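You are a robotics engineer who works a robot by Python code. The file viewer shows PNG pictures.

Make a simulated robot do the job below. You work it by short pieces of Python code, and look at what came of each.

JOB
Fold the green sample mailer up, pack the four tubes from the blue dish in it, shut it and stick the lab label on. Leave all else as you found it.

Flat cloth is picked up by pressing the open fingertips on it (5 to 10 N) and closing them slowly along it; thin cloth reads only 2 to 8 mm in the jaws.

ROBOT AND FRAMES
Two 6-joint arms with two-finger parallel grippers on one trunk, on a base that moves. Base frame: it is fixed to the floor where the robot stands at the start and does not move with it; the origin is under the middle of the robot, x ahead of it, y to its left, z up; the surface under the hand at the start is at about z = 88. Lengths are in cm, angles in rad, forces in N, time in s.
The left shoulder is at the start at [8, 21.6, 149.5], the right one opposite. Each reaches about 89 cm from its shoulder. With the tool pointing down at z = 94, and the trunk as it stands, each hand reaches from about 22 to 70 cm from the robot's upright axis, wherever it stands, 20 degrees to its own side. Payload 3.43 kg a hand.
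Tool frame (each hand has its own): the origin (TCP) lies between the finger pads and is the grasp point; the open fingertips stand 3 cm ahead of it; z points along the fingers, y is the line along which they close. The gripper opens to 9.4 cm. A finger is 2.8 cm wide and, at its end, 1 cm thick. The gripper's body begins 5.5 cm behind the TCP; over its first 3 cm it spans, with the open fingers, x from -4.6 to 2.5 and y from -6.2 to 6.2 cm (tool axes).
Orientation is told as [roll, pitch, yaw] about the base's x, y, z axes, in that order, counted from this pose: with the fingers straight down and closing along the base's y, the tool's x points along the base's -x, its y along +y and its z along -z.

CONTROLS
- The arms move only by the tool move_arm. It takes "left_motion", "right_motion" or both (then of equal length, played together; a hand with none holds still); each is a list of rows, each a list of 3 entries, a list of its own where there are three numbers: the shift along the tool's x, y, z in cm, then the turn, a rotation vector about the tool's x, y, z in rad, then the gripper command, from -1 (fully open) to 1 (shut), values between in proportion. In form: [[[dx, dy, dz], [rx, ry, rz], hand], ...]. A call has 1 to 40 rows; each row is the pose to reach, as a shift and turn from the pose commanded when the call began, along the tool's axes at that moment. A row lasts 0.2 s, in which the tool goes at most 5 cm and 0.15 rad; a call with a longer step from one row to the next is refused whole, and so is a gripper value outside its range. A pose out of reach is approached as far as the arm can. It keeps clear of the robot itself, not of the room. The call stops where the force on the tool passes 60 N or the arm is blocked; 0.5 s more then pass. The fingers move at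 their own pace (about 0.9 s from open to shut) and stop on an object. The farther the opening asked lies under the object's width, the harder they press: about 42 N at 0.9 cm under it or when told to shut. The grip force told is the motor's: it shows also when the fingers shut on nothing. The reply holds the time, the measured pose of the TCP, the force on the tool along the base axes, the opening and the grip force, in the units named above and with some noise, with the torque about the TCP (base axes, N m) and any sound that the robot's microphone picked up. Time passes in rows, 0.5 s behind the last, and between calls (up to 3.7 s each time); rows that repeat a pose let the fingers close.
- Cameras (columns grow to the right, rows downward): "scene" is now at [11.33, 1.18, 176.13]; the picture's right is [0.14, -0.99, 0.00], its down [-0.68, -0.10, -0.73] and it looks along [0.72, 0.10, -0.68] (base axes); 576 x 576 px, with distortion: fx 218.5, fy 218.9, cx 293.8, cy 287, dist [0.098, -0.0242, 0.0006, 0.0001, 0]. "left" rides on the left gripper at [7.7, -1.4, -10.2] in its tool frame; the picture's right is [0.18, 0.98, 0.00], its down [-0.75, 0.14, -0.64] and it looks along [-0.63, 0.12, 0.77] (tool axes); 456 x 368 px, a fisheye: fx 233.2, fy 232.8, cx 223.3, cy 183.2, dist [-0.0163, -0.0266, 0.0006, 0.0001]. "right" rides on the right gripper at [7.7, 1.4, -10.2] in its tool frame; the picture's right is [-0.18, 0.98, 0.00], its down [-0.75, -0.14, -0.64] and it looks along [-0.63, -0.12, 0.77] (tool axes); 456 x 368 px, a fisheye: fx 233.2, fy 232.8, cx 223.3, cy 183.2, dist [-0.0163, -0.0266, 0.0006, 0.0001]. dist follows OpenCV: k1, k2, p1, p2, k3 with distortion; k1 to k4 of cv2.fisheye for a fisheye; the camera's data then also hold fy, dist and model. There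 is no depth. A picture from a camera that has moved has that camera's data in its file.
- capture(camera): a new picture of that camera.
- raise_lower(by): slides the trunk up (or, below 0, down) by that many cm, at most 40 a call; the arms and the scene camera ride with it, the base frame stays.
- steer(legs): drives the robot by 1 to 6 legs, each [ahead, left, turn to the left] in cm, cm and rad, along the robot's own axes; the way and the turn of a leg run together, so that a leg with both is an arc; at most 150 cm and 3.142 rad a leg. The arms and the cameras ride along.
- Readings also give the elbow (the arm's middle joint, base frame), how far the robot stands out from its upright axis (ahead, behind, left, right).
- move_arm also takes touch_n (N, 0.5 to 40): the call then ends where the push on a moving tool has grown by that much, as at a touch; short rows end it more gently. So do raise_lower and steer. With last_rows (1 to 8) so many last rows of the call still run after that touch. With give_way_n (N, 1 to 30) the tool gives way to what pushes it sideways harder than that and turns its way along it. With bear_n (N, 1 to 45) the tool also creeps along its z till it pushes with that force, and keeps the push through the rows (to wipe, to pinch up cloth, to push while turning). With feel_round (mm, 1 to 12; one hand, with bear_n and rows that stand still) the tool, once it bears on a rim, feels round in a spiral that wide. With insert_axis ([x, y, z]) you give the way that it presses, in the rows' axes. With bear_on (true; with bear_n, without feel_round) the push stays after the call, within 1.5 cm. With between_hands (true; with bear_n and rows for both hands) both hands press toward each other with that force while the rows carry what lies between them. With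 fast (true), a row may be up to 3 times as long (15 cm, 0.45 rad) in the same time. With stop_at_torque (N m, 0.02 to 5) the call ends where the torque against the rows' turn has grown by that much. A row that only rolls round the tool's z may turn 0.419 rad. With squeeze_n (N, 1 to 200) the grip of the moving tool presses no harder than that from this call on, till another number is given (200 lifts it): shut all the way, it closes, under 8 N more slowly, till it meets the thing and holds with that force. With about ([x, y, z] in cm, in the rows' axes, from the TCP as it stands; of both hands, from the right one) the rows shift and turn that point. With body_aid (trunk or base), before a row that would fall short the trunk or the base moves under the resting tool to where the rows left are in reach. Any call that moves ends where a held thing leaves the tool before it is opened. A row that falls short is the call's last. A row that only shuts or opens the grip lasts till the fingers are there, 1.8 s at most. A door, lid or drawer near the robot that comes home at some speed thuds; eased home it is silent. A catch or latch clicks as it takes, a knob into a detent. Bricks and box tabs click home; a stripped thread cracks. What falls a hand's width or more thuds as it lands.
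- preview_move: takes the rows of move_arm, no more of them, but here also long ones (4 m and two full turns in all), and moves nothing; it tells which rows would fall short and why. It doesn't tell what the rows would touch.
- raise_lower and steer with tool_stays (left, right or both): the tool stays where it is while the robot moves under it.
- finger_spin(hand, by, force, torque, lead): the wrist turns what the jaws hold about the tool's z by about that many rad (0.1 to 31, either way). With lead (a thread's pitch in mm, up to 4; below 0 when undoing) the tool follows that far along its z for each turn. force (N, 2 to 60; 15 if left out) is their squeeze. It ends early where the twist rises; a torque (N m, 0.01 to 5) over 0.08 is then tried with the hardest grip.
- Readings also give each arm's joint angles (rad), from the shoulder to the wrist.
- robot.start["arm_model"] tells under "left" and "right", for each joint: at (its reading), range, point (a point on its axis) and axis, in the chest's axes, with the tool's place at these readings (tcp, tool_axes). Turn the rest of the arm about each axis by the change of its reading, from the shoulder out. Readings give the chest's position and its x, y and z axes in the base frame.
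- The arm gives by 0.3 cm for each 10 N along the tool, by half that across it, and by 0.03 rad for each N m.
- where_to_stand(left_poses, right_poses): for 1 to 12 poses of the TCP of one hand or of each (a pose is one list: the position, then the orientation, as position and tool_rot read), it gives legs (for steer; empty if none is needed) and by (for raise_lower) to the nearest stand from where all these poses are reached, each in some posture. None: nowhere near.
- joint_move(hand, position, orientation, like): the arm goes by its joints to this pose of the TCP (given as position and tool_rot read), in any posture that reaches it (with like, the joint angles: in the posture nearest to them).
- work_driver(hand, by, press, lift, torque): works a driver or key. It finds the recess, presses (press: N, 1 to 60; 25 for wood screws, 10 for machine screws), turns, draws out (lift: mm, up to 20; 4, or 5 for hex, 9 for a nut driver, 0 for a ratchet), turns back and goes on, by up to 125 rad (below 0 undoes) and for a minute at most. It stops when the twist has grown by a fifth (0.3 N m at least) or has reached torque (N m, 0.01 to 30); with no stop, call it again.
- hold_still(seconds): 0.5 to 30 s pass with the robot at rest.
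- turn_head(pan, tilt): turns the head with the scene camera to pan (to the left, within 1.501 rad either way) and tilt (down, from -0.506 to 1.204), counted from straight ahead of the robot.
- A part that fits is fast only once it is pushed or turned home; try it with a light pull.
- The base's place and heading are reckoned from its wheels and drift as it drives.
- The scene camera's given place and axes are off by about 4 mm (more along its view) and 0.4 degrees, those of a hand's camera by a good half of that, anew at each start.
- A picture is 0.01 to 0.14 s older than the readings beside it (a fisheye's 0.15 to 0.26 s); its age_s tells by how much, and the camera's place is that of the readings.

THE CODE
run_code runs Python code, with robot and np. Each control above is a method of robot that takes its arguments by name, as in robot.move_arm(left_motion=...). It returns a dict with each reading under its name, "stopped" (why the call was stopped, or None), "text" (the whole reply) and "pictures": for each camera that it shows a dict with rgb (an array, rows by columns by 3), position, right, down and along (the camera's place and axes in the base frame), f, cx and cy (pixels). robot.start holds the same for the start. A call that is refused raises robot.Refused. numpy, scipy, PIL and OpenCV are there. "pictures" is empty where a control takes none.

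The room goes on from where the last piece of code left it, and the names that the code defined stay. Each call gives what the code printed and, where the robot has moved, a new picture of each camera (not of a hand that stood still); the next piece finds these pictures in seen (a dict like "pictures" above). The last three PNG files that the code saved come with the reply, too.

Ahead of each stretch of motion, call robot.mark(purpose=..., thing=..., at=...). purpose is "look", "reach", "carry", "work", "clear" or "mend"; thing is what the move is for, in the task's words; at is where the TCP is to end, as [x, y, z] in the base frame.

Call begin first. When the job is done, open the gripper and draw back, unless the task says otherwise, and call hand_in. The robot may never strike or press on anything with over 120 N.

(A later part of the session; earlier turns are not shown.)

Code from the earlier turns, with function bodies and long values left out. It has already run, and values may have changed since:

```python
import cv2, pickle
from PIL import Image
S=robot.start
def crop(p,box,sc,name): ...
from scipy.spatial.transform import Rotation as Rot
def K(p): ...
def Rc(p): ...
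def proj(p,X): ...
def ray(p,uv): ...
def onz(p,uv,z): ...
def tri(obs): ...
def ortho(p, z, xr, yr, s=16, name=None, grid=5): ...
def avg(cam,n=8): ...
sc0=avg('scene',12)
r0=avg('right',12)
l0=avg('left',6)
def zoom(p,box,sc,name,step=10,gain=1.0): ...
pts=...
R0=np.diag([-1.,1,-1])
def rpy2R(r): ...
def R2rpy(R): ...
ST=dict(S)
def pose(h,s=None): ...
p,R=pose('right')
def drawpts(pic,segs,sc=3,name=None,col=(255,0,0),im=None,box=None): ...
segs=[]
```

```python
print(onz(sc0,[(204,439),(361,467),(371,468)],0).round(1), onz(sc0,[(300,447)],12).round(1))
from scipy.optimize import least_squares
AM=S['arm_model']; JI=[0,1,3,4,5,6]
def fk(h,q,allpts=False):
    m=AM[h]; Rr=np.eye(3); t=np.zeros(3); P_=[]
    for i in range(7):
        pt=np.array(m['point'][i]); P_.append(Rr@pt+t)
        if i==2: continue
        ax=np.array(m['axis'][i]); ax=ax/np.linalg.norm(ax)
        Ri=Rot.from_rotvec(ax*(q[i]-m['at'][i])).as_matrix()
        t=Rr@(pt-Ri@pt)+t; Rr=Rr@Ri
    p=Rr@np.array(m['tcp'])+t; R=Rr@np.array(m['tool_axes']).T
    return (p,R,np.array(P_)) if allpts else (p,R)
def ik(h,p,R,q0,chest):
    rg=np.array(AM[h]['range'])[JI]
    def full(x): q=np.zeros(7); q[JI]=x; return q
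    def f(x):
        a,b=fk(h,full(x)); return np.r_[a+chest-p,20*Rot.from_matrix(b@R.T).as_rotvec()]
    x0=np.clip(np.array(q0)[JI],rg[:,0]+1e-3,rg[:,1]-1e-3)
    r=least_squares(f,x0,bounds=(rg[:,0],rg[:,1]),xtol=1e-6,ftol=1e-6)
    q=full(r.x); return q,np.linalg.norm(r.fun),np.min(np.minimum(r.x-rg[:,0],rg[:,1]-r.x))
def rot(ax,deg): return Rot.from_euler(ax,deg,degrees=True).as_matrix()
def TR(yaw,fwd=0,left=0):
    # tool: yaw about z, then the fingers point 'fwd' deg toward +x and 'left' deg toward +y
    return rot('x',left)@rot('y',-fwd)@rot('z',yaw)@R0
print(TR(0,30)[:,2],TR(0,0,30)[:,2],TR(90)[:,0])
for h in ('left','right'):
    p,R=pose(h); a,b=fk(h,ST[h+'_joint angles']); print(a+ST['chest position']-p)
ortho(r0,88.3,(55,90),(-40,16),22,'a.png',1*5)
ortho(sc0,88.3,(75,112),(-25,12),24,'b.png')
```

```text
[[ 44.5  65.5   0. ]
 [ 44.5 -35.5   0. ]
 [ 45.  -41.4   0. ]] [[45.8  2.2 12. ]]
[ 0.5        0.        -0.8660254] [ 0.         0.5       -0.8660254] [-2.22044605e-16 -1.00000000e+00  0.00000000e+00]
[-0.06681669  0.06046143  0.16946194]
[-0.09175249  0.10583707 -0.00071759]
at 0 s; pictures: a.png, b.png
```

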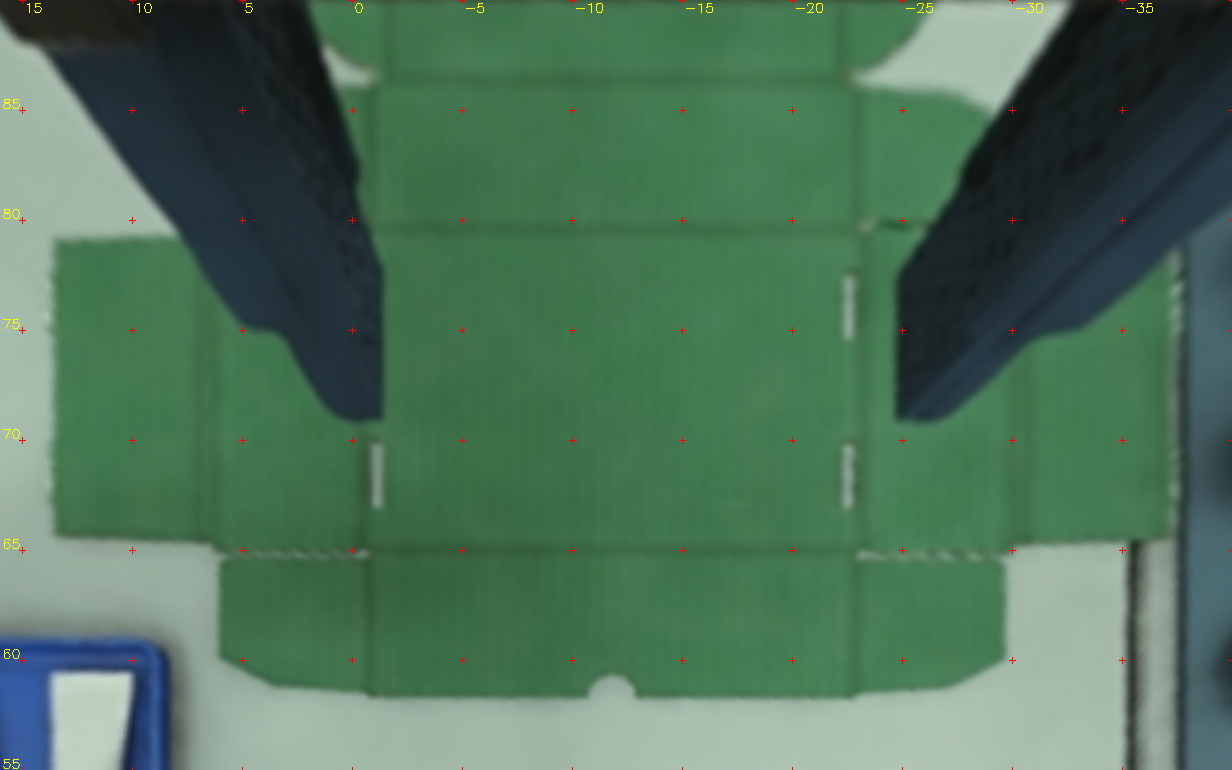

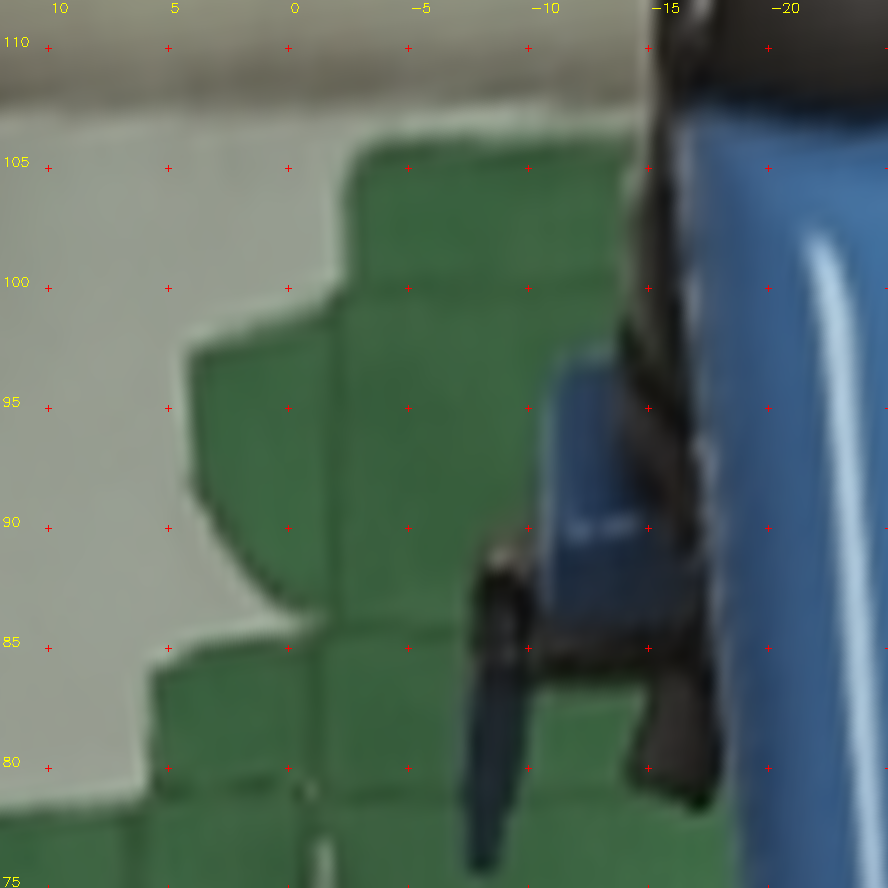

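```python
def tcp(tip,R,off=(0,0,3)): return np.array(tip,float)-R@np.array(off,float)
tests={
 'R front edge':('right',(58.3,-17.5,88),TR(90,5),(0,4.7,3)),
 'R front under':('right',(59.5,-17.5,90),TR(90,45),(0,4.7,3)),
 'R flap 15':('right',(93.5,-28.2,88),TR(0,15),(0,-4.7,3)),
 'R flap 25':('right',(93.5,-28.2,88),TR(0,25),(0,-4.7,3)),
 'R flap 35':('right',(93.5,-28.2,88),TR(0,35),(0,-4.7,3)),
 'R flap up':('right',(84,-22.2,101),TR(0,85),(0,0,1)),
 'R side':('right',(72,-33,88),TR(0,0),(0,-4.7,3)),
 'R side lean':('right',(72,-28,89),TR(0,0,45),(0,-4.7,3)),
 'L hold':('left',(74,-5,88.3),TR(-90,0,-15),(0,0,3)),
 'L hold2':('left',(70,-8,88.3),TR(0,25),(0,0,3)),
 'L tube':('left',(53,12,89),TR(0,0),(0,0,3)),
}
print(TR(90)[:,1])
for zc in (149.4,141,135,130):
    print('chest z',zc)
    for k,(h,tip,R,off) in tests.items():
        q,e,m=ik(h,tcp(tip,R,off),R,[0,.6,0,1.3,0,-1.8,0],np.array([14,-12,zc]))
        print('  ',k,round(e,2),round(m,2),q.round(2),'elbow z',round(fk(h,q,1)[2][3][2]+zc,1))
```

```text
[-1.00000000e+00  2.22044605e-16  0.00000000e+00]
chest z 149.4
   R front edge 0.0 0.48 [-0.39  0.18  0.    1.42 -0.03 -1.52 -1.18] elbow z 114.5
   R front under 0.0 0.8 [-0.59 -0.18  0.    1.76 -0.5  -0.96 -0.83] elbow z 113.1
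   R flap 15 7.0 0.18 [-0.15  0.9   0.    0.22 -0.05 -0.69  0.18] elbow z 129.9
   R flap 25 5.2 0.18 [-0.16  0.87  0.    0.22 -0.1  -0.56  0.23] elbow z 129.0
   R flap 35 3.86 0.18 [-0.17  0.83  0.    0.22 -0.21 -0.4   0.32] elbow z 127.8
   R flap up 0.0 0.69 [-0.27  0.25  0.    1.03 -2.17 -0.33  2.22] elbow z 115.3
   R side 0.0 0.54 [-0.1   0.45  0.    1.02 -0.   -1.47  0.11] elbow z 118.4
   R side lean 0.0 0.48 [ 0.15  0.49  0.    0.87  0.77 -1.53 -0.26] elbow z 119.2
   L hold 0.0 0.66 [-0.16  0.55  0.    0.83  0.27 -1.35 -1.46] elbow z 120.5
   L hold2 0.0 0.87 [-0.43  0.19  0.    1.35 -0.2  -1.14  0.48] elbow z 114.5
   L tube 0.0 0.34 [ 0.08 -0.12  0.    1.8   0.   -1.67 -0.08] elbow z 113.0
chest z 141
   R front edge 0.0 0.22 [-0.39  0.2   0.    1.67 -0.03 -1.78 -1.19] elbow z 106.2
   R front under 0.0 0.54 [-0.59 -0.17  0.    2.02 -0.43 -1.19 -0.96] elbow z 104.7
   R flap 15 3.55 0.18 [-0.15  1.02  0.    0.22 -0.05 -0.88  0.17] elbow z 125.2
   R flap 25 1.38 0.18 [-0.16  0.99  0.    0.22 -0.1  -0.74  0.21] elbow z 124.2
   R flap 35 0.0 0.42 [-0.17  0.84  0.    0.46 -0.15 -0.7   0.26] elbow z 119.5
   R flap up 0.0 1.17 [-0.27  0.19  0.    1.4  -1.21 -0.29  1.22] elbow z 106.1
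   R side 0.0 0.26 [-0.1   0.43  0.    1.32 -0.   -1.75  0.11] elbow z 109.6
   R side lean 0.0 0.26 [ 0.15  0.44  0.    1.23  0.79 -1.74 -0.04] elbow z 109.7
   L hold 0.0 0.37 [-0.16  0.5   0.    1.18  0.26 -1.64 -1.39] elbow z 111.1
   L hold2 0.0 0.61 [-0.43  0.18  0.    1.62 -0.18 -1.4   0.43] elbow z 106.0
   L tube 0.0 0.07 [ 0.08 -0.1   0.    2.03  0.   -1.94 -0.08] elbow z 104.6
chest z 135
   R front edge 0.0 0.05 [-0.39  0.24  0.    1.8  -0.04 -1.96 -1.19] elbow z 100.7
   R front under 0.0 0.39 [-0.59 -0.12  0.    2.17 -0.41 -1.37 -1.05] elbow z 98.6
   R flap 15 1.66 0.18 [-0.15  1.11  0.    0.22 -0.04 -1.02  0.17] elbow z 122.1
   R flap 25 0.0 0.51 [-0.16  0.93  0.    0.54 -0.08 -1.04  0.19] elbow z 116.2
   R flap 35 0.0 0.8 [-0.17  0.74  0.    0.84 -0.12 -0.98  0.21] elbow z 110.7
   R flap up 0.0 0.98 [-0.27  0.19  0.    1.59 -0.77 -0.4   0.75] elbow z 100.1
   R side 0.0 0.09 [-0.1   0.45  0.    1.47 -0.   -1.92  0.11] elbow z 104.1
   R side lean 0.0 0.14 [ 0.15  0.45  0.    1.39  0.82 -1.87  0.09] elbow z 104.0
   L hold 0.0 0.2 [-0.16  0.52  0.    1.34  0.27 -1.81 -1.34] elbow z 105.4
   L hold2 0.0 0.43 [-0.43  0.21  0.    1.76 -0.18 -1.58  0.39] elbow z 100.4
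   L tube 2.09 0.0 [ 0.08 -0.1   0.    2.2   0.   -2.01 -0.08] elbow z 98.6
chest z 130
   R front edge 1.92 0.0 [-0.39  0.25  0.    1.91 -0.04 -2.01 -1.2 ] elbow z 95.8
   R front under 0.0 0.29 [-0.59 -0.06  0.    2.28 -0.4  -1.53 -1.12] elbow z 93.6
   R flap 15 0.44 0.18 [-0.15  1.18  0.    0.22 -0.04 -1.13  0.17] elbow z 119.7
   R flap 25 0.0 0.74 [-0.16  0.89  0.    0.78 -0.07 -1.23  0.17] elbow z 110.0
   R flap 35 0.0 0.87 [-0.17  0.73  0.    1.01 -0.11 -1.14  0.19] elbow z 105.6
   R flap up 0.0 0.85 [-0.27  0.21  0.    1.72 -0.58 -0.52  0.54] elbow z 95.3
   R side 1.11 0.0 [-0.1   0.48  0.    1.57 -0.   -2.01  0.11] elbow z 99.6
   R side lean 0.0 0.04 [ 0.15  0.48  0.    1.5   0.86 -1.96  0.2 ] elbow z 99.6
   L hold 0.0 0.07 [-0.16  0.56  0.    1.44  0.28 -1.94 -1.3 ] elbow z 101.2
   L hold2 0.0 0.28 [-0.43  0.26  0.    1.86 -0.18 -1.72  0.37] elbow z 96.0
   L tube 4.77 0.0 [ 0.08 -0.12  0.    2.33  0.   -2.01 -0.08] elbow z 93.6
at 0 s; pictures: none, as the robot has not moved
```

```python
from scipy.spatial.transform import Slerp
from scipy.interpolate import PchipInterpolator, CubicSpline
CMD={h:pose(h) for h in ('left','right')}; GR={'left':-1.,'right':-1.}
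def g_of(w): return float(np.clip(1-2*w/9.4,-1,1))
def upd(r,show=True):
    global ST
    ST=r
    if show:
        print('t',r['clock'],'stopped:',r['stopped'],'chest',r['chest position'])
        for h in ('left','right'):
            print(' ',h,r[h+'_position'],np.round(r[h+'_tool_rot'],3),'F',r[h+'_ft_force'],'T',r[h+'_torque'],'w',r[h+'_width'],'gf',r[h+'_grip_force'])
        ex=[l for l in r['text'].split('\n') if not any(l.startswith(k) for k in ('clock','left_','right_','trunk travel','robot x','stands out','chest ','head pan'))]
        if ex: print('  |',' | '.join(ex))
    return r
def resync(*hs):
    for h in hs or ('left','right'):
        p,R=pose(h); F=np.array(ST[h+'_ft_force']); fz=F@R[:,2]
        d=0.015*(F-fz*R[:,2])+0.03*fz*R[:,2] if np.linalg.norm(F)>1.5 else 0
        CMD[h]=(p-d,R)
def ang(A,B): return np.linalg.norm(Rot.from_matrix(A.T@B).as_rotvec())
def dense(h,wps,smooth=True):
    # wps: list of (p,R[,g]); gives a function of the path parameter and its cost
    P_=[CMD[h][0]];Rs=[CMD[h][1]];G=[GR[h]]
    for w in wps:
        P_.append(np.array(w[0],float));Rs.append(w[1] if w[1] is not None else Rs[-1]);G.append(w[2] if len(w)>2 and w[2] is not None else G[-1])
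    P_=np.array(P_)
    c=np.array([max(np.linalg.norm(P_[i+1]-P_[i])/4.5,ang(Rs[i],Rs[i+1])/0.135,abs(G[i+1]-G[i])/0.45,1e-3) for i in range(len(wps))])
    s=np.r_[0,np.cumsum(c)]
    fp=PchipInterpolator(s,P_) if smooth else (lambda t:np.stack([np.interp(t,s,P_[:,k]) for k in range(3)],-1))
    sl=Slerp(s,Rot.from_matrix(np.array(Rs)))
    return (lambda t:(fp(t),sl(np.clip(t,0,s[-1])).as_matrix(),np.interp(t,s,G))),s[-1]
def sample(h,wps,n,smooth=True,ease=True):
    f,T=dense(h,wps,smooth); t=np.arange(1,n+1)/n
    if ease and n>5:
        k=min(0.25,2.0/n); v=1/(1-k)
        t=np.where(t<k,v*t*t/(2*k),np.where(t>1-k,1-v*(1-t)**2/(2*k),v*(t-k/2)))
    a,b,g=f(t*T); return list(zip(a,b,g))
def okrows(h,L):
    p,R=CMD[h]
    for a,b,g in L:
        if np.linalg.norm(a-p)>4.9 or ang(R,b)>0.147: return False
        p,R=a,b
    return True
def rows(h,L):
    p,R=CMD[h]
    return [[(R.T@(a-p)).tolist(),Rot.from_matrix(R.T@b).as_rotvec().tolist(),float(np.clip(g,-1,1))] for a,b,g in L]
def plan(L=None,R=None,n=None,slow=1.0,smooth=True,ease=True,hold=0):
    W={h:w for h,w in (('left',L),('right',R)) if w}
    if n is None: n=max(1,int(np.ceil(slow*max(dense(h,w)[1] for h,w in W.items()))))
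    while True:
        SS={h:sample(h,w,n,smooth,ease) for h,w in W.items()}
        if all(okrows(h,s) for h,s in SS.items()): break
        n+=1
    return {h:s+[s[-1]]*hold for h,s in SS.items()}
def check(SS,chest=None,verbose=True):
    ch=np.array(ST['chest position']) if chest is None else np.array(chest); out={}
    for h,L in SS.items():
        q=ST[h+'_joint angles']; we=0;wm=9;jump=0;el=999
        for a,b,g in L:
            q2,e,m=ik(h,a,b,q,ch); jump=max(jump,np.abs(q2-q).max()); q=q2; we=max(we,e);wm=min(wm,m); el=min(el,fk(h,q,1)[2][3][2]+ch[2])
        out[h]=(we,wm,jump)
        if verbose: print(h,'rows',len(L),'err %.2f margin %.2f jump %.2f elbow %.1f'%(we,wm,jump,el),'q',q.round(2))
    return out
def play(SS,show=True,**kw):
    n=len(next(iter(SS.values()))); i=0
    while i<n:
        m=n-i if n-i<=40 else min(40,(n-i+1)//2 if n-i<=80 else 40)
        part={h:L[i:i+m] for h,L in SS.items()}
        r=robot.move_arm(**{h+'_motion':rows(h,L) for h,L in part.items()},**kw); upd(r,show)
        for h,L in part.items():
            GR[h]=float(L[-1][2])
            p,R=pose(h)
            if r['stopped'] or any(k in kw for k in ('bear_n','give_way_n')) or np.linalg.norm(p-L[-1][0])>1.2: resync(h)
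            else: CMD[h]=(np.array(L[-1][0]),L[-1][1])
        if r['stopped']: return r
        i+=m
    return r
def go(L=None,R=None,n=None,slow=1.0,smooth=True,ease=True,hold=0,show=True,**kw):
    return play(plan(L,R,n,slow,smooth,ease,hold),show,**kw)
def mark(purpose,thing,at): robot.mark(purpose=purpose,thing=thing,at=[round(float(a),1) for a in at])
mark('reach','green sample mailer',[76.9,-22.8,111.4])
r=upd(robot.steer(legs=[[14,-12,0]])); resync()
print(r['text'])
```

```text
t 2.5 stopped: None chest [13.67, -12.36, 149.42]
  left [50.4, 51.89, 106.4] [-0.001  0.002 -0.007] F [0.6, -1.1, -0.1] T [-0.03, 0.02, 0.0] w 9.38 gf 0.0
  right [76.38, -23.26, 111.44] [ 0.     0.002 -0.005] F [0.2, -0.7, 0.5] T [-0.03, 0.01, -0.04] w 9.41 gf 0.1
clock: 2.5
left_position: [50.4, 51.89, 106.4]
left_tool_rot: [-0.001, 0.002, -0.007]
left_ft_force: [0.6, -1.1, -0.1]
left_torque: [-0.03, 0.02, 0.0]
left_width: 9.38
left_grip_force: 0.0
left_joint angles: [0.984, 0.492, 0.0, 1.438, 0.0, -1.93, -0.984]
left_elbow: [32.8, 26.05, 119.17]
right_position: [76.38, -23.26, 111.44]
right_tool_rot: [0.0, 0.002, -0.005]
right_ft_force: [0.2, -0.7, 0.5]
right_torque: [-0.03, 0.01, -0.04]
right_width: 9.41
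right_grip_force: 0.1
right_joint angles: [-0.195, 0.661, 0.0, 1.304, 0.0, -1.965, 0.195]
right_elbow: [46.21, -29.08, 123.22]
trunk travel left (down, up): [-82.6, 1.4]
robot x, y, heading: [13.6, -12.04, -0.008]
stands out: [67.6, 40.6, 70.5, 38.2]
chest position: [13.67, -12.36, 149.42]
chest axes: [[1.0, -0.005, -0.0012], [0.005, 1.0, 0.0007], [0.0012, -0.0007, 1.0]]
head pan, tilt: [0.14, 0.754]
at 2 s; pictures: scene, right, left
```

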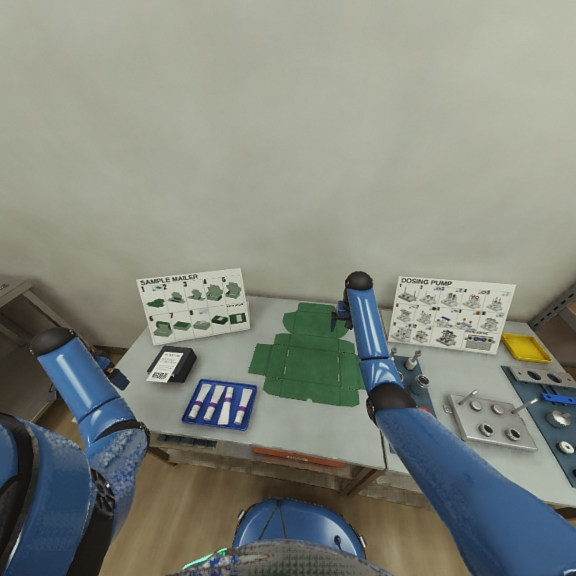

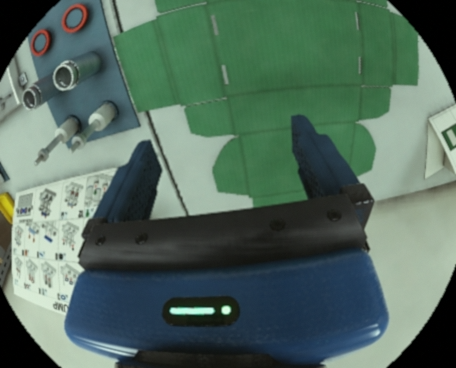

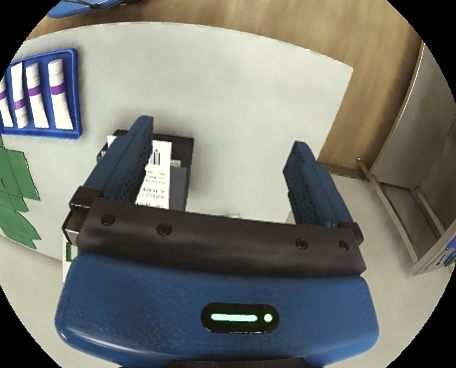

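```python
sc1=avg('scene',10); r1=avg('right',10); l1=avg('left',10)
ortho(r1,88.3,(62,110),(-48,16),18,'a.png')
ortho(sc1,88.3,(42,112),(-45,50),12,'b.png')
zoom(l1,(70,100,230,240),6,'c.png')
```

```text
at 2 s; pictures: a.png, b.png, c.png
```

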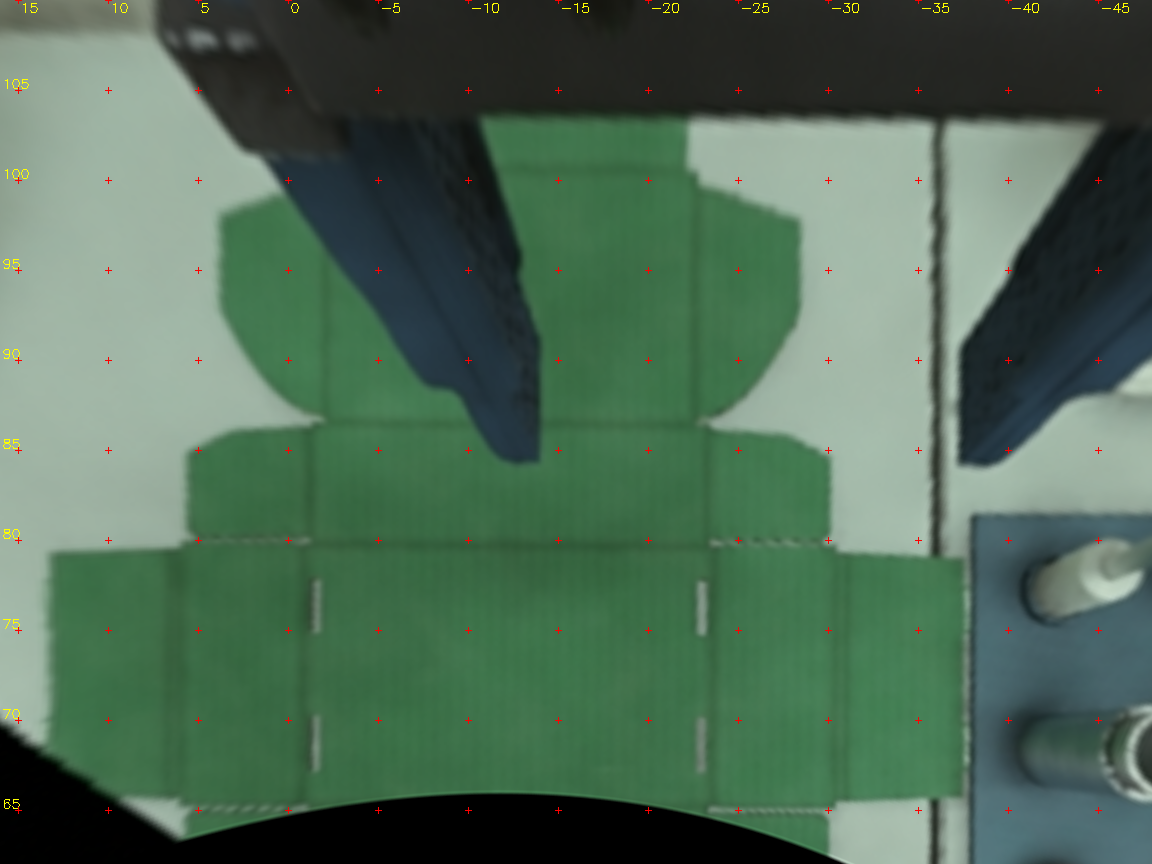

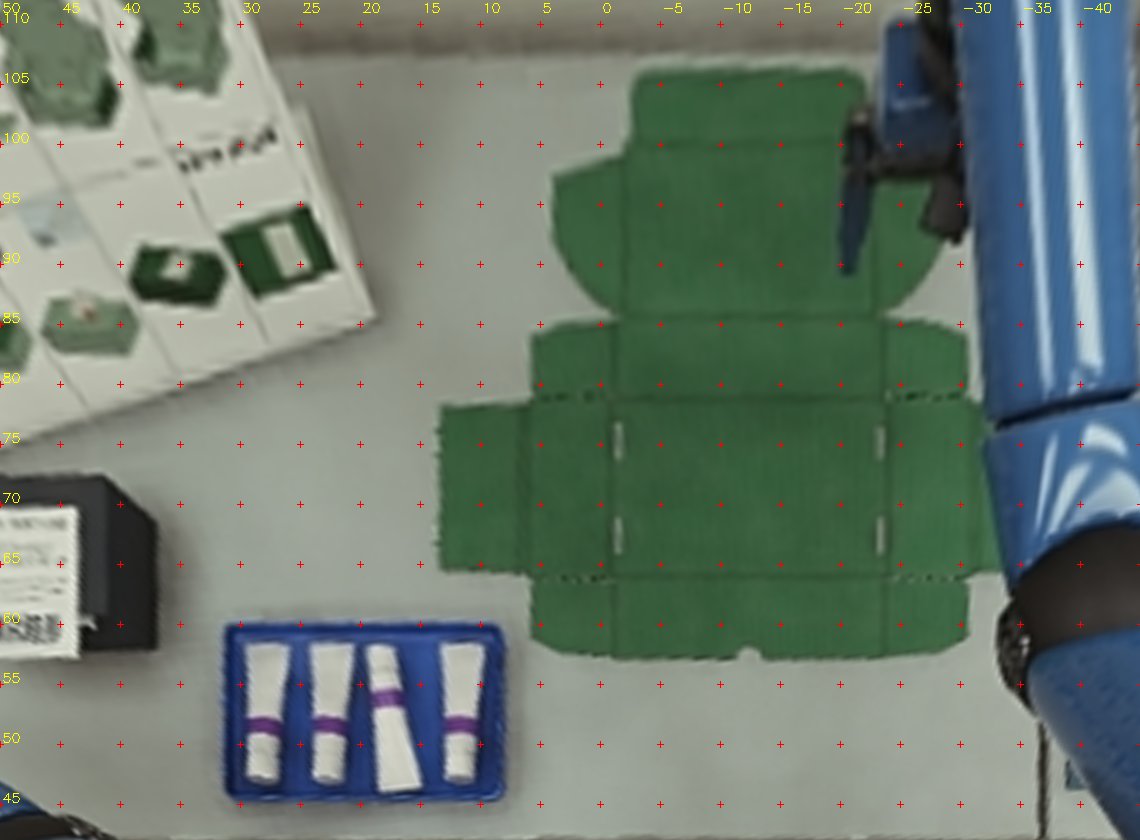

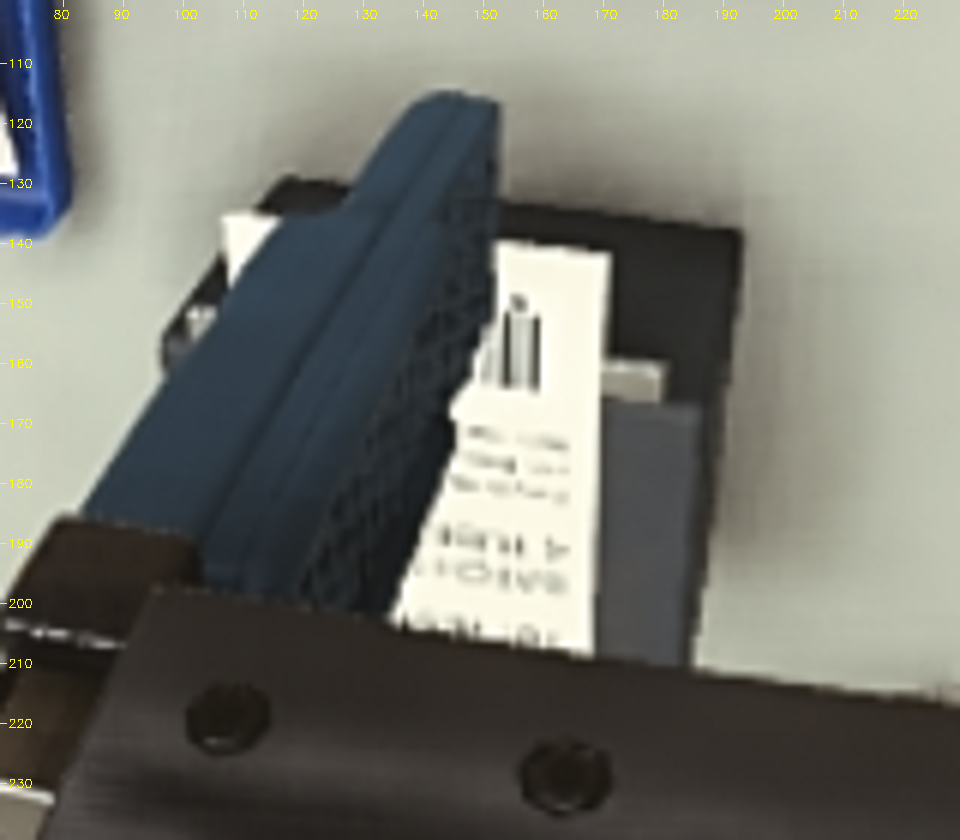

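```python
BX=dict(x=72.5,y=-12.25,yaw=-0.3,z=88.2,front=0,back=0,eFL=0,eFR=0,eBL=0,eBR=0,sL=0,sR=0,iL=0,iR=0,lid=0,dL=0,dR=0,tuck=0)
A_,B_,H_=7.25,11.35,6.8
def T(R=np.eye(3),t=(0,0,0)):
    M=np.eye(4);M[:3,:3]=R;M[:3,3]=t;return M
def child(M,at,dirdeg,a): # panel frame: x away from hinge, z = inner face
    return M@T(rot('z',dirdeg),list(at)+[0])@T(rot('y',-a))
def frames(b):
    F={}; F['base']=T(rot('z',b['yaw']),(b['x'],b['y'],b['z']))
    F['front']=child(F['base'],(-A_,0),180,b['front']); F['back']=child(F['base'],(A_,0),0,b['back'])
    F['eFL']=child(F['front'],(0,-11.05),-90,b['eFL']);F['eFR']=child(F['front'],(0,11.05),90,b['eFR'])
    F['eBL']=child(F['back'],(0,11.05),90,b['eBL']);F['eBR']=child(F['back'],(0,-11.05),-90,b['eBR'])
    for s,d in (('L',1),('R',-1)):
        F['s'+s]=child(F['base'],(0,d*B_),90*d,b['s'+s]); F['m'+s]=child(F['s'+s],(H_,0),0,b['i'+s]/2); F['i'+s]=child(F['m'+s],(0.75,0),0,b['i'+s]/2)
    F['lid']=child(F['back'],(6.75,0),0,b['lid']); F['tuck']=child(F['lid'],(14.1,0),0,b['tuck'])
    F['dL']=child(F['lid'],(0,10.3),90,b['dL']);F['dR']=child(F['lid'],(0,-10.3),-90,b['dR'])
    return F
ear=np.array([(0,0.4),(6.75,0.4),(6.75,5.2),(4.4,6.35),(0,6.6)]); flap=np.array([(0,0.3),(1.5,1.1),(3,2.6),(4.6,4.6),(5.85,6.8),(5.85,11.3),(0,13.3)])
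SH={'base':[(-A_,-B_),(A_,-B_),(A_,B_),(-A_,B_)],'front':[(0,-11.05),(H_,-11.05),(H_,11.05),(0,11.05)],'back':[(0,-11.05),(6.75,-11.05),(6.75,11.05),(0,11.05)],
 'eFL':ear,'eFR':ear*[1,-1],'eBL':ear*[1,-1],'eBR':ear,'lid':[(0,-10.3),(14.1,-10.3),(14.1,10.3),(0,10.3)],'tuck':[(0,-9.85),(5,-9.85),(6.1,-8.7),(6.1,8.7),(5,9.85),(0,9.85)],'dL':flap*[1,-1],'dR':flap}
for s in 'LR':
    SH['s'+s]=[(0,-7.3),(H_,-7.3),(H_,7.3),(0,7.3)];SH['i'+s]=[(0,-7),(6.45,-6.75),(6.45,6.75),(0,7)]
def polys(b,only=None):
    F=frames(b);o={}
    for k,s in SH.items():
        if only and k not in only: continue
        s=np.array(list(s)+[s[0]],float); o[k]=np.c_[s,np.zeros(len(s))]@F[k][:3,:3].T+F[k][:3,3]
    return o
def PT(k,x,y,z=0,b=None,**kw):
    b=dict(b or BX,**kw); return (frames(b)[k]@np.array([x,y,z,1.]))[:3]
def over(pic,name,b=None,sc=2.6,box=None,only=None,**kw):
    return drawpts(pic,polys(dict(b or BX,**kw),only).values(),sc,name,box=box)
RL=TR(-90,0,-15); RR=TR(90,5)
tipL=np.array([74.8,-5.8,90.0]); tipR=np.array([57.4,-18.0,90.5])
OUT=(0,4.7,3)
SS=plan(L=[([62,25,108],TR(-45,0,-7),0.2),(tcp(tipL+[0,3,6],RL),RL,1),(tcp(tipL,RL),RL,1)],R=[(tcp(tipR+[2,-1,8],RR,OUT),TR(75,4)),(tcp(tipR,RR,OUT),RR)])
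check(SS)
mark('reach','green sample mailer',tcp(tipR,RR,OUT))
r=play(SS)
```

```text
left rows 18 err 2.40 margin 0.00 jump 0.15 elbow 115.4 q [-0.17  0.58  0.    0.83  0.26 -1.38 -1.45]
right rows 18 err 0.28 margin 0.00 jump 0.09 elbow 114.3 q [-0.39  0.16  0.    1.52 -0.03 -1.61 -1.18]
t 4.0 stopped: None chest [13.57, -12.32, 149.4]
  left [52.75, 45.97, 107.19] [-0.018 -0.02  -0.173] F [-0.5, -0.1, -0.2] T [-0.01, 0.0, -0.01] w 7.79 gf 0.0
  right [74.05, -22.54, 111.11] [-0.004 -0.006  0.193] F [0.0, 1.1, 0.5] T [0.02, -0.02, -0.01] w 9.41 gf 0.1
  | left hand out of reach, approached as far as the arm can: row 3 (row 3: joint 5 at its end (1 is at the shoulder); short by 2.3 cm and 0.052 rad) | left joints allow a turn about the tool's z of: [1.92, -4.014] | right joints allow a turn about the tool's z of: [2.967, -2.967]
at 4 s; pictures: scene, right, left
```

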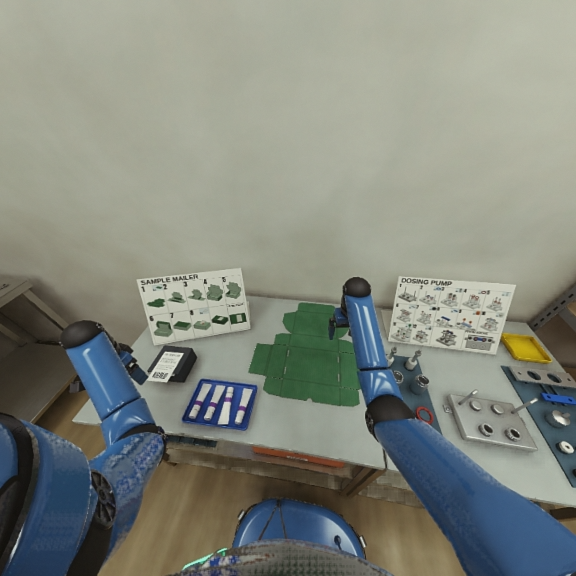

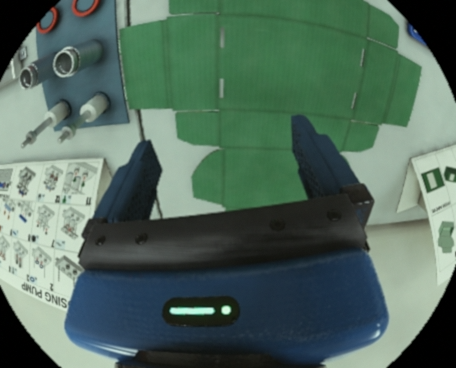

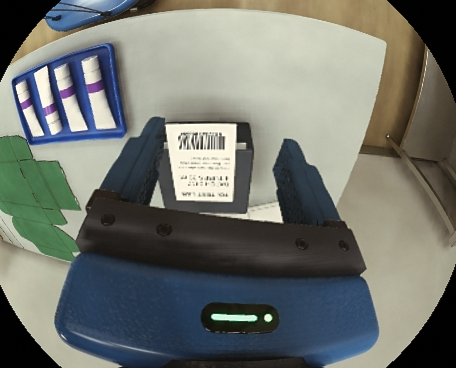

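```python
l2=avg('left',10); r2=avg('right',6); sc2=avg('scene',8)
zoom(l2,(145,105,275,225),8,'a.png')
zoom(sc2,(135,335,265,440),8,'b.png')
zoom(r2,(370,130,456,290),6,'c.png')
_play=play
def play(SS,show=True,force=False,**kw):
    if not force:
        c=check(SS,verbose=False)
        bad={h:v for h,v in c.items() if v[0]>0.15 or v[2]>0.9}
        if bad: check(SS); raise RuntimeError('not reachable %s'%bad)
    n=len(next(iter(SS.values()))); i=0
    while i<n:
        m=n-i if n-i<=40 else min(40,(n-i+1)//2 if n-i<=80 else 40)
        part={h:L[i:i+m] for h,L in SS.items()}
        r=robot.move_arm(**{h+'_motion':rows(h,L) for h,L in part.items()},**kw); upd(r,show)
        short='out of reach' in r['text']
        for h,L in part.items():
            GR[h]=float(L[-1][2]) if not (r['stopped'] or short) or abs(L[-1][2]-GR[h])<1e-6 else g_of(r[h+'_width'])
            p,R=pose(h)
            if r['stopped'] or short or any(k in kw for k in ('bear_n','give_way_n')) or np.linalg.norm(p-L[-1][0])>1.2: resync(h)
            else: CMD[h]=(np.array(L[-1][0]),L[-1][1])
        if r['stopped'] or short: return r
        i+=m
    return r
GR['left']=g_of(7.79)
SS=plan(L=[([62,25,106],TR(-45,12,-4),0.2),(tcp(tipL+[0,3,5],RL),TR(-88,2,-14),1),(tcp(tipL,RL),RL,1)],R=[(tcp(tipR+[3,-1,6],RR,OUT),TR(75,10)),(tcp(tipR,RR,OUT),RR)])
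check(SS)
```

```text
left rows 16 err 0.12 margin 0.00 jump 0.17 elbow 114.5 q [-0.17  0.59  0.    0.82  0.26 -1.37 -1.45]
right rows 16 err 0.00 margin 0.00 jump 0.09 elbow 114.3 q [-0.39  0.17  0.    1.52 -0.03 -1.61 -1.18]
at 4 s; pictures: a.png, b.png, c.png
```

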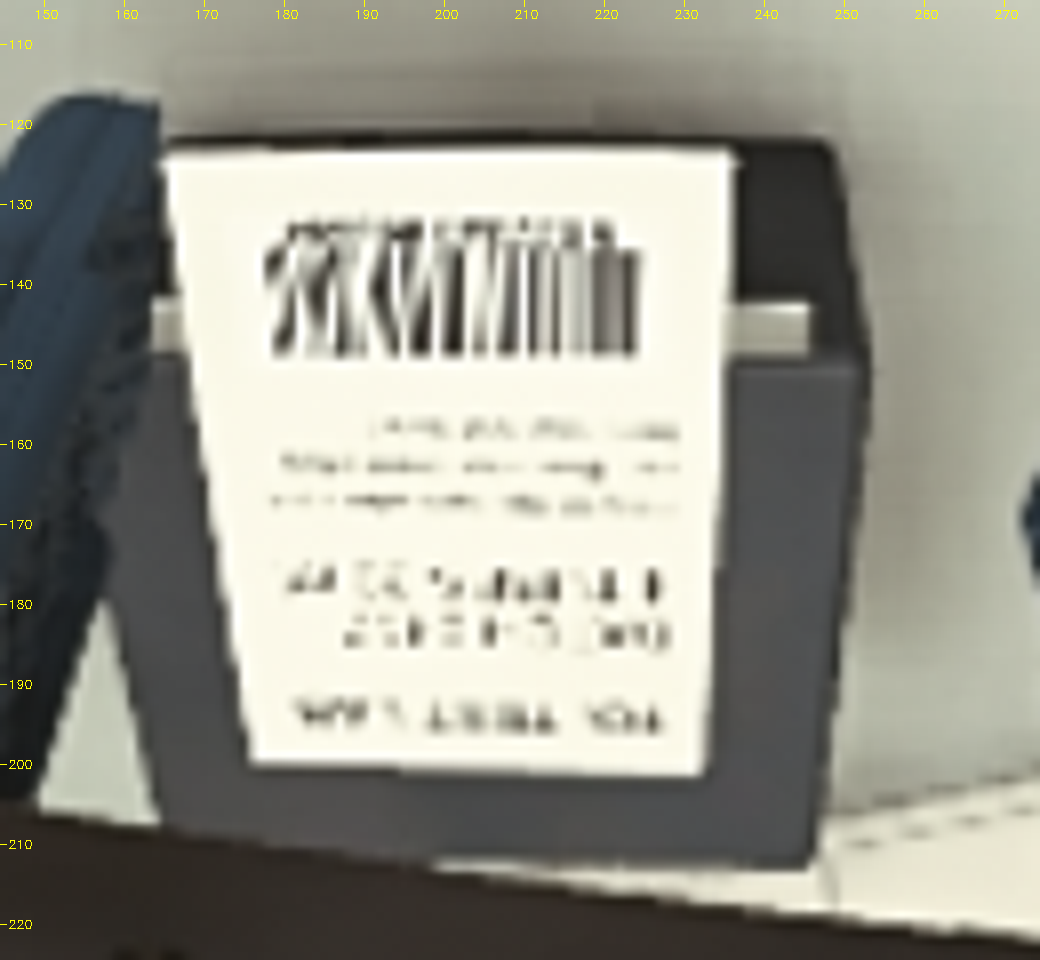

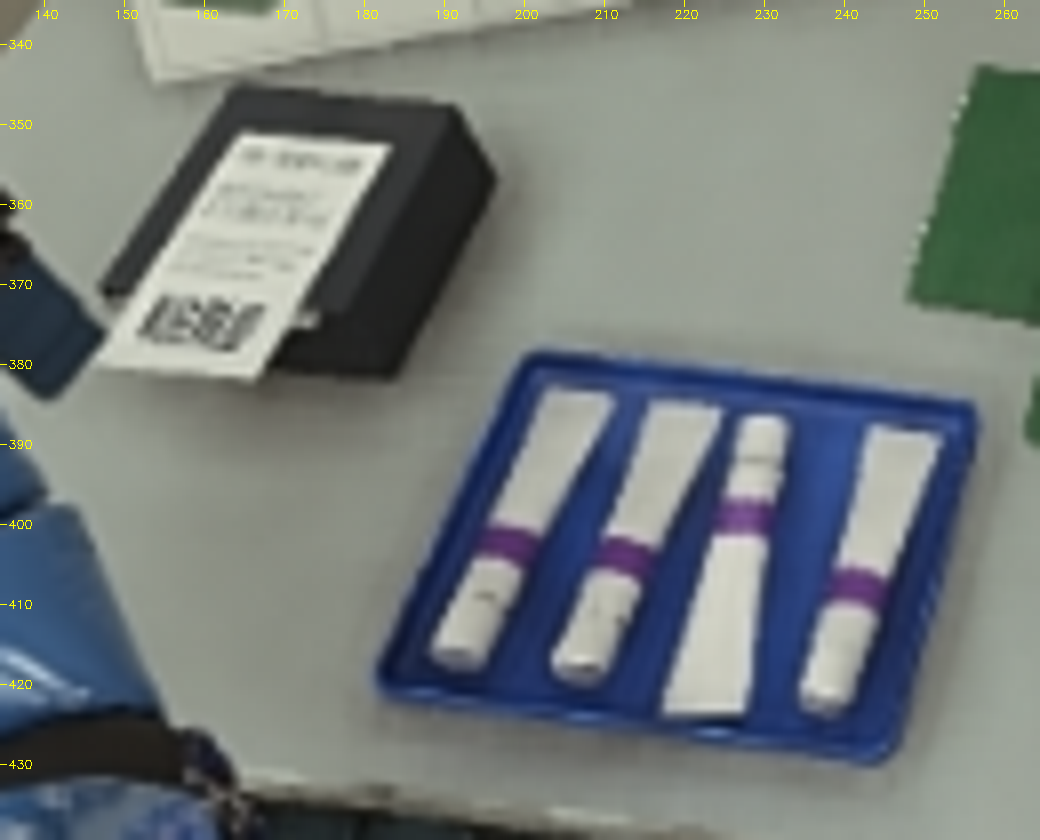

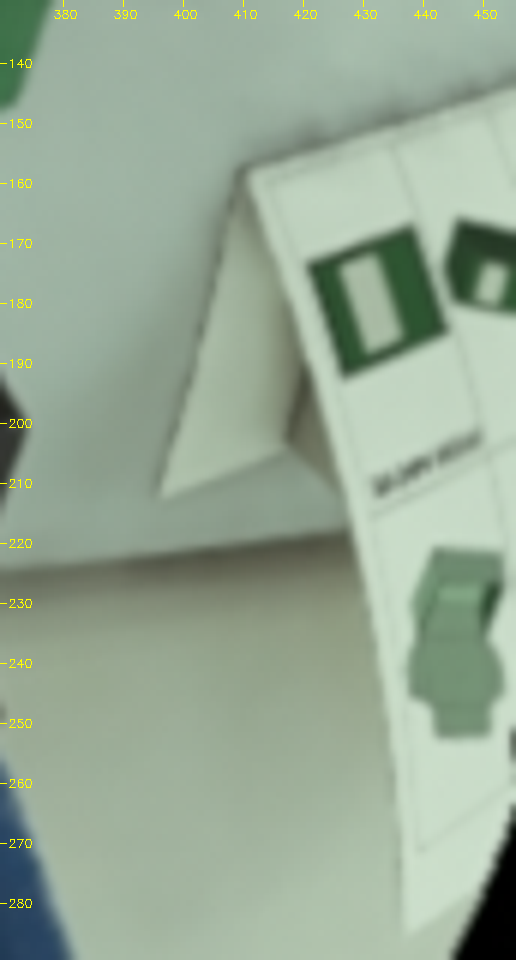

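```python
LAB={}
for k,a,b in (('nearL',(236,123.5),(146.3,379.6)),('nearR',(165,123.5),(166.7,381.6)),('farL',(232.2,201),(164.3,351.0)),('farR',(176,199.7),(183.2,352.2)),('standfarL',(245.7,212.5),(163.5,345.0))):
    X,e=tri([(l2,a),(sc2,b)]); LAB[k]=X; print(k,X.round(2),e)
SS=plan(L=[([56,39,106.5],TR(-22,10,-1),-0.3),([63,23,105],TR(-48,15,-4),0.3),(tcp(tipL+[0,3,5],RL),TR(-88,2,-14),1),(tcp(tipL,RL),RL,1)],R=[(tcp(tipR+[3,-1,6],RR,OUT),TR(75,10)),(tcp(tipR,RR,OUT),RR)])
check(SS)
mark('reach','green sample mailer',tcp(tipR,RR,OUT))
r=play(SS)
```

```text
nearL [55.34 47.17 94.87] [array([-0.5, -3.6]), array([ 0.2, -1.2])]
nearR [55.38 39.57 94.88] [array([-0.4, -3.3]), array([ 0.3, -1.1])]
farL [66.24 47.07 95.58] [array([-1.1, -2.2]), array([-0.3, -0.7])]
farR [66.64 39.57 95.29] [array([-0.7, -1.8]), array([-0.1, -0.6])]
standfarL [68.81 49.07 95.34] [array([-0.9, -1.6]), array([-0.3, -0.6])]
left rows 16 err 0.00 margin 0.01 jump 0.17 elbow 114.1 q [-0.17  0.59  0.    0.82  0.26 -1.37 -1.45]
right rows 16 err 0.00 margin 0.00 jump 0.09 elbow 114.3 q [-0.39  0.17  0.    1.52 -0.03 -1.61 -1.18]
t 7.5 stopped: None chest [13.59, -12.27, 149.4]
  left [75.12, -4.63, 92.89] [-0.006 -0.261 -1.564] F [-0.5, 0.0, 0.0] T [0.02, -0.01, -0.02] w 0.01 gf 32.9
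  right [61.99, -18.06, 93.82] [-0.087  0.     1.571] F [0.3, -1.3, 0.0] T [0.02, -0.03, 0.01] w 9.41 gf 0.1
  | left joints allow a turn about the tool's z of: [1.396, -4.363] | right joints allow a turn about the tool's z of: [4.189, -1.745]
at 8 s; pictures: scene, right, left
```

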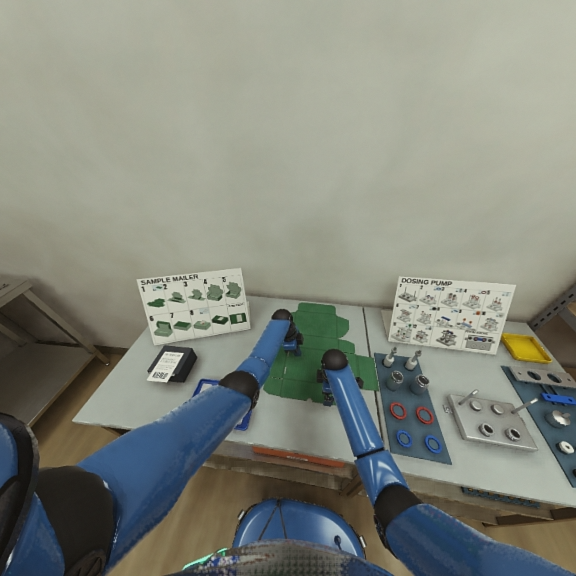

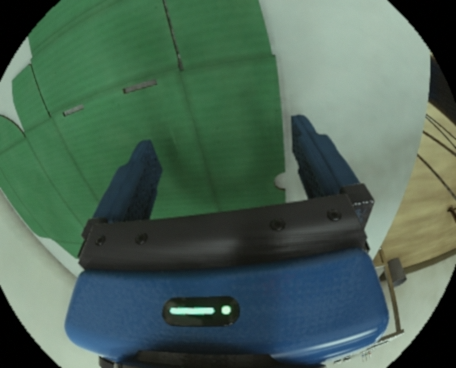

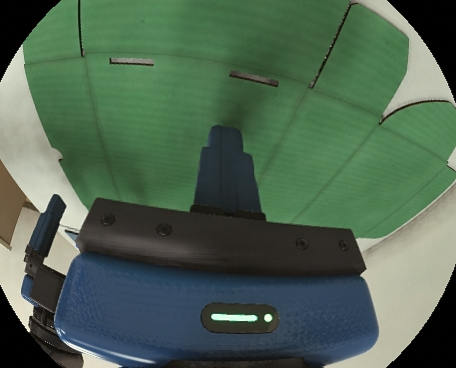

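```python
r3=avg('right',6); l3=avg('left',6)
over(r3,'a.png',z=88.3); over(l3,'b.png',z=88.3)
zoom(r3,(240,30,340,200),6,'c.png')
```

```text
at 8 s; pictures: a.png, b.png, c.png
```

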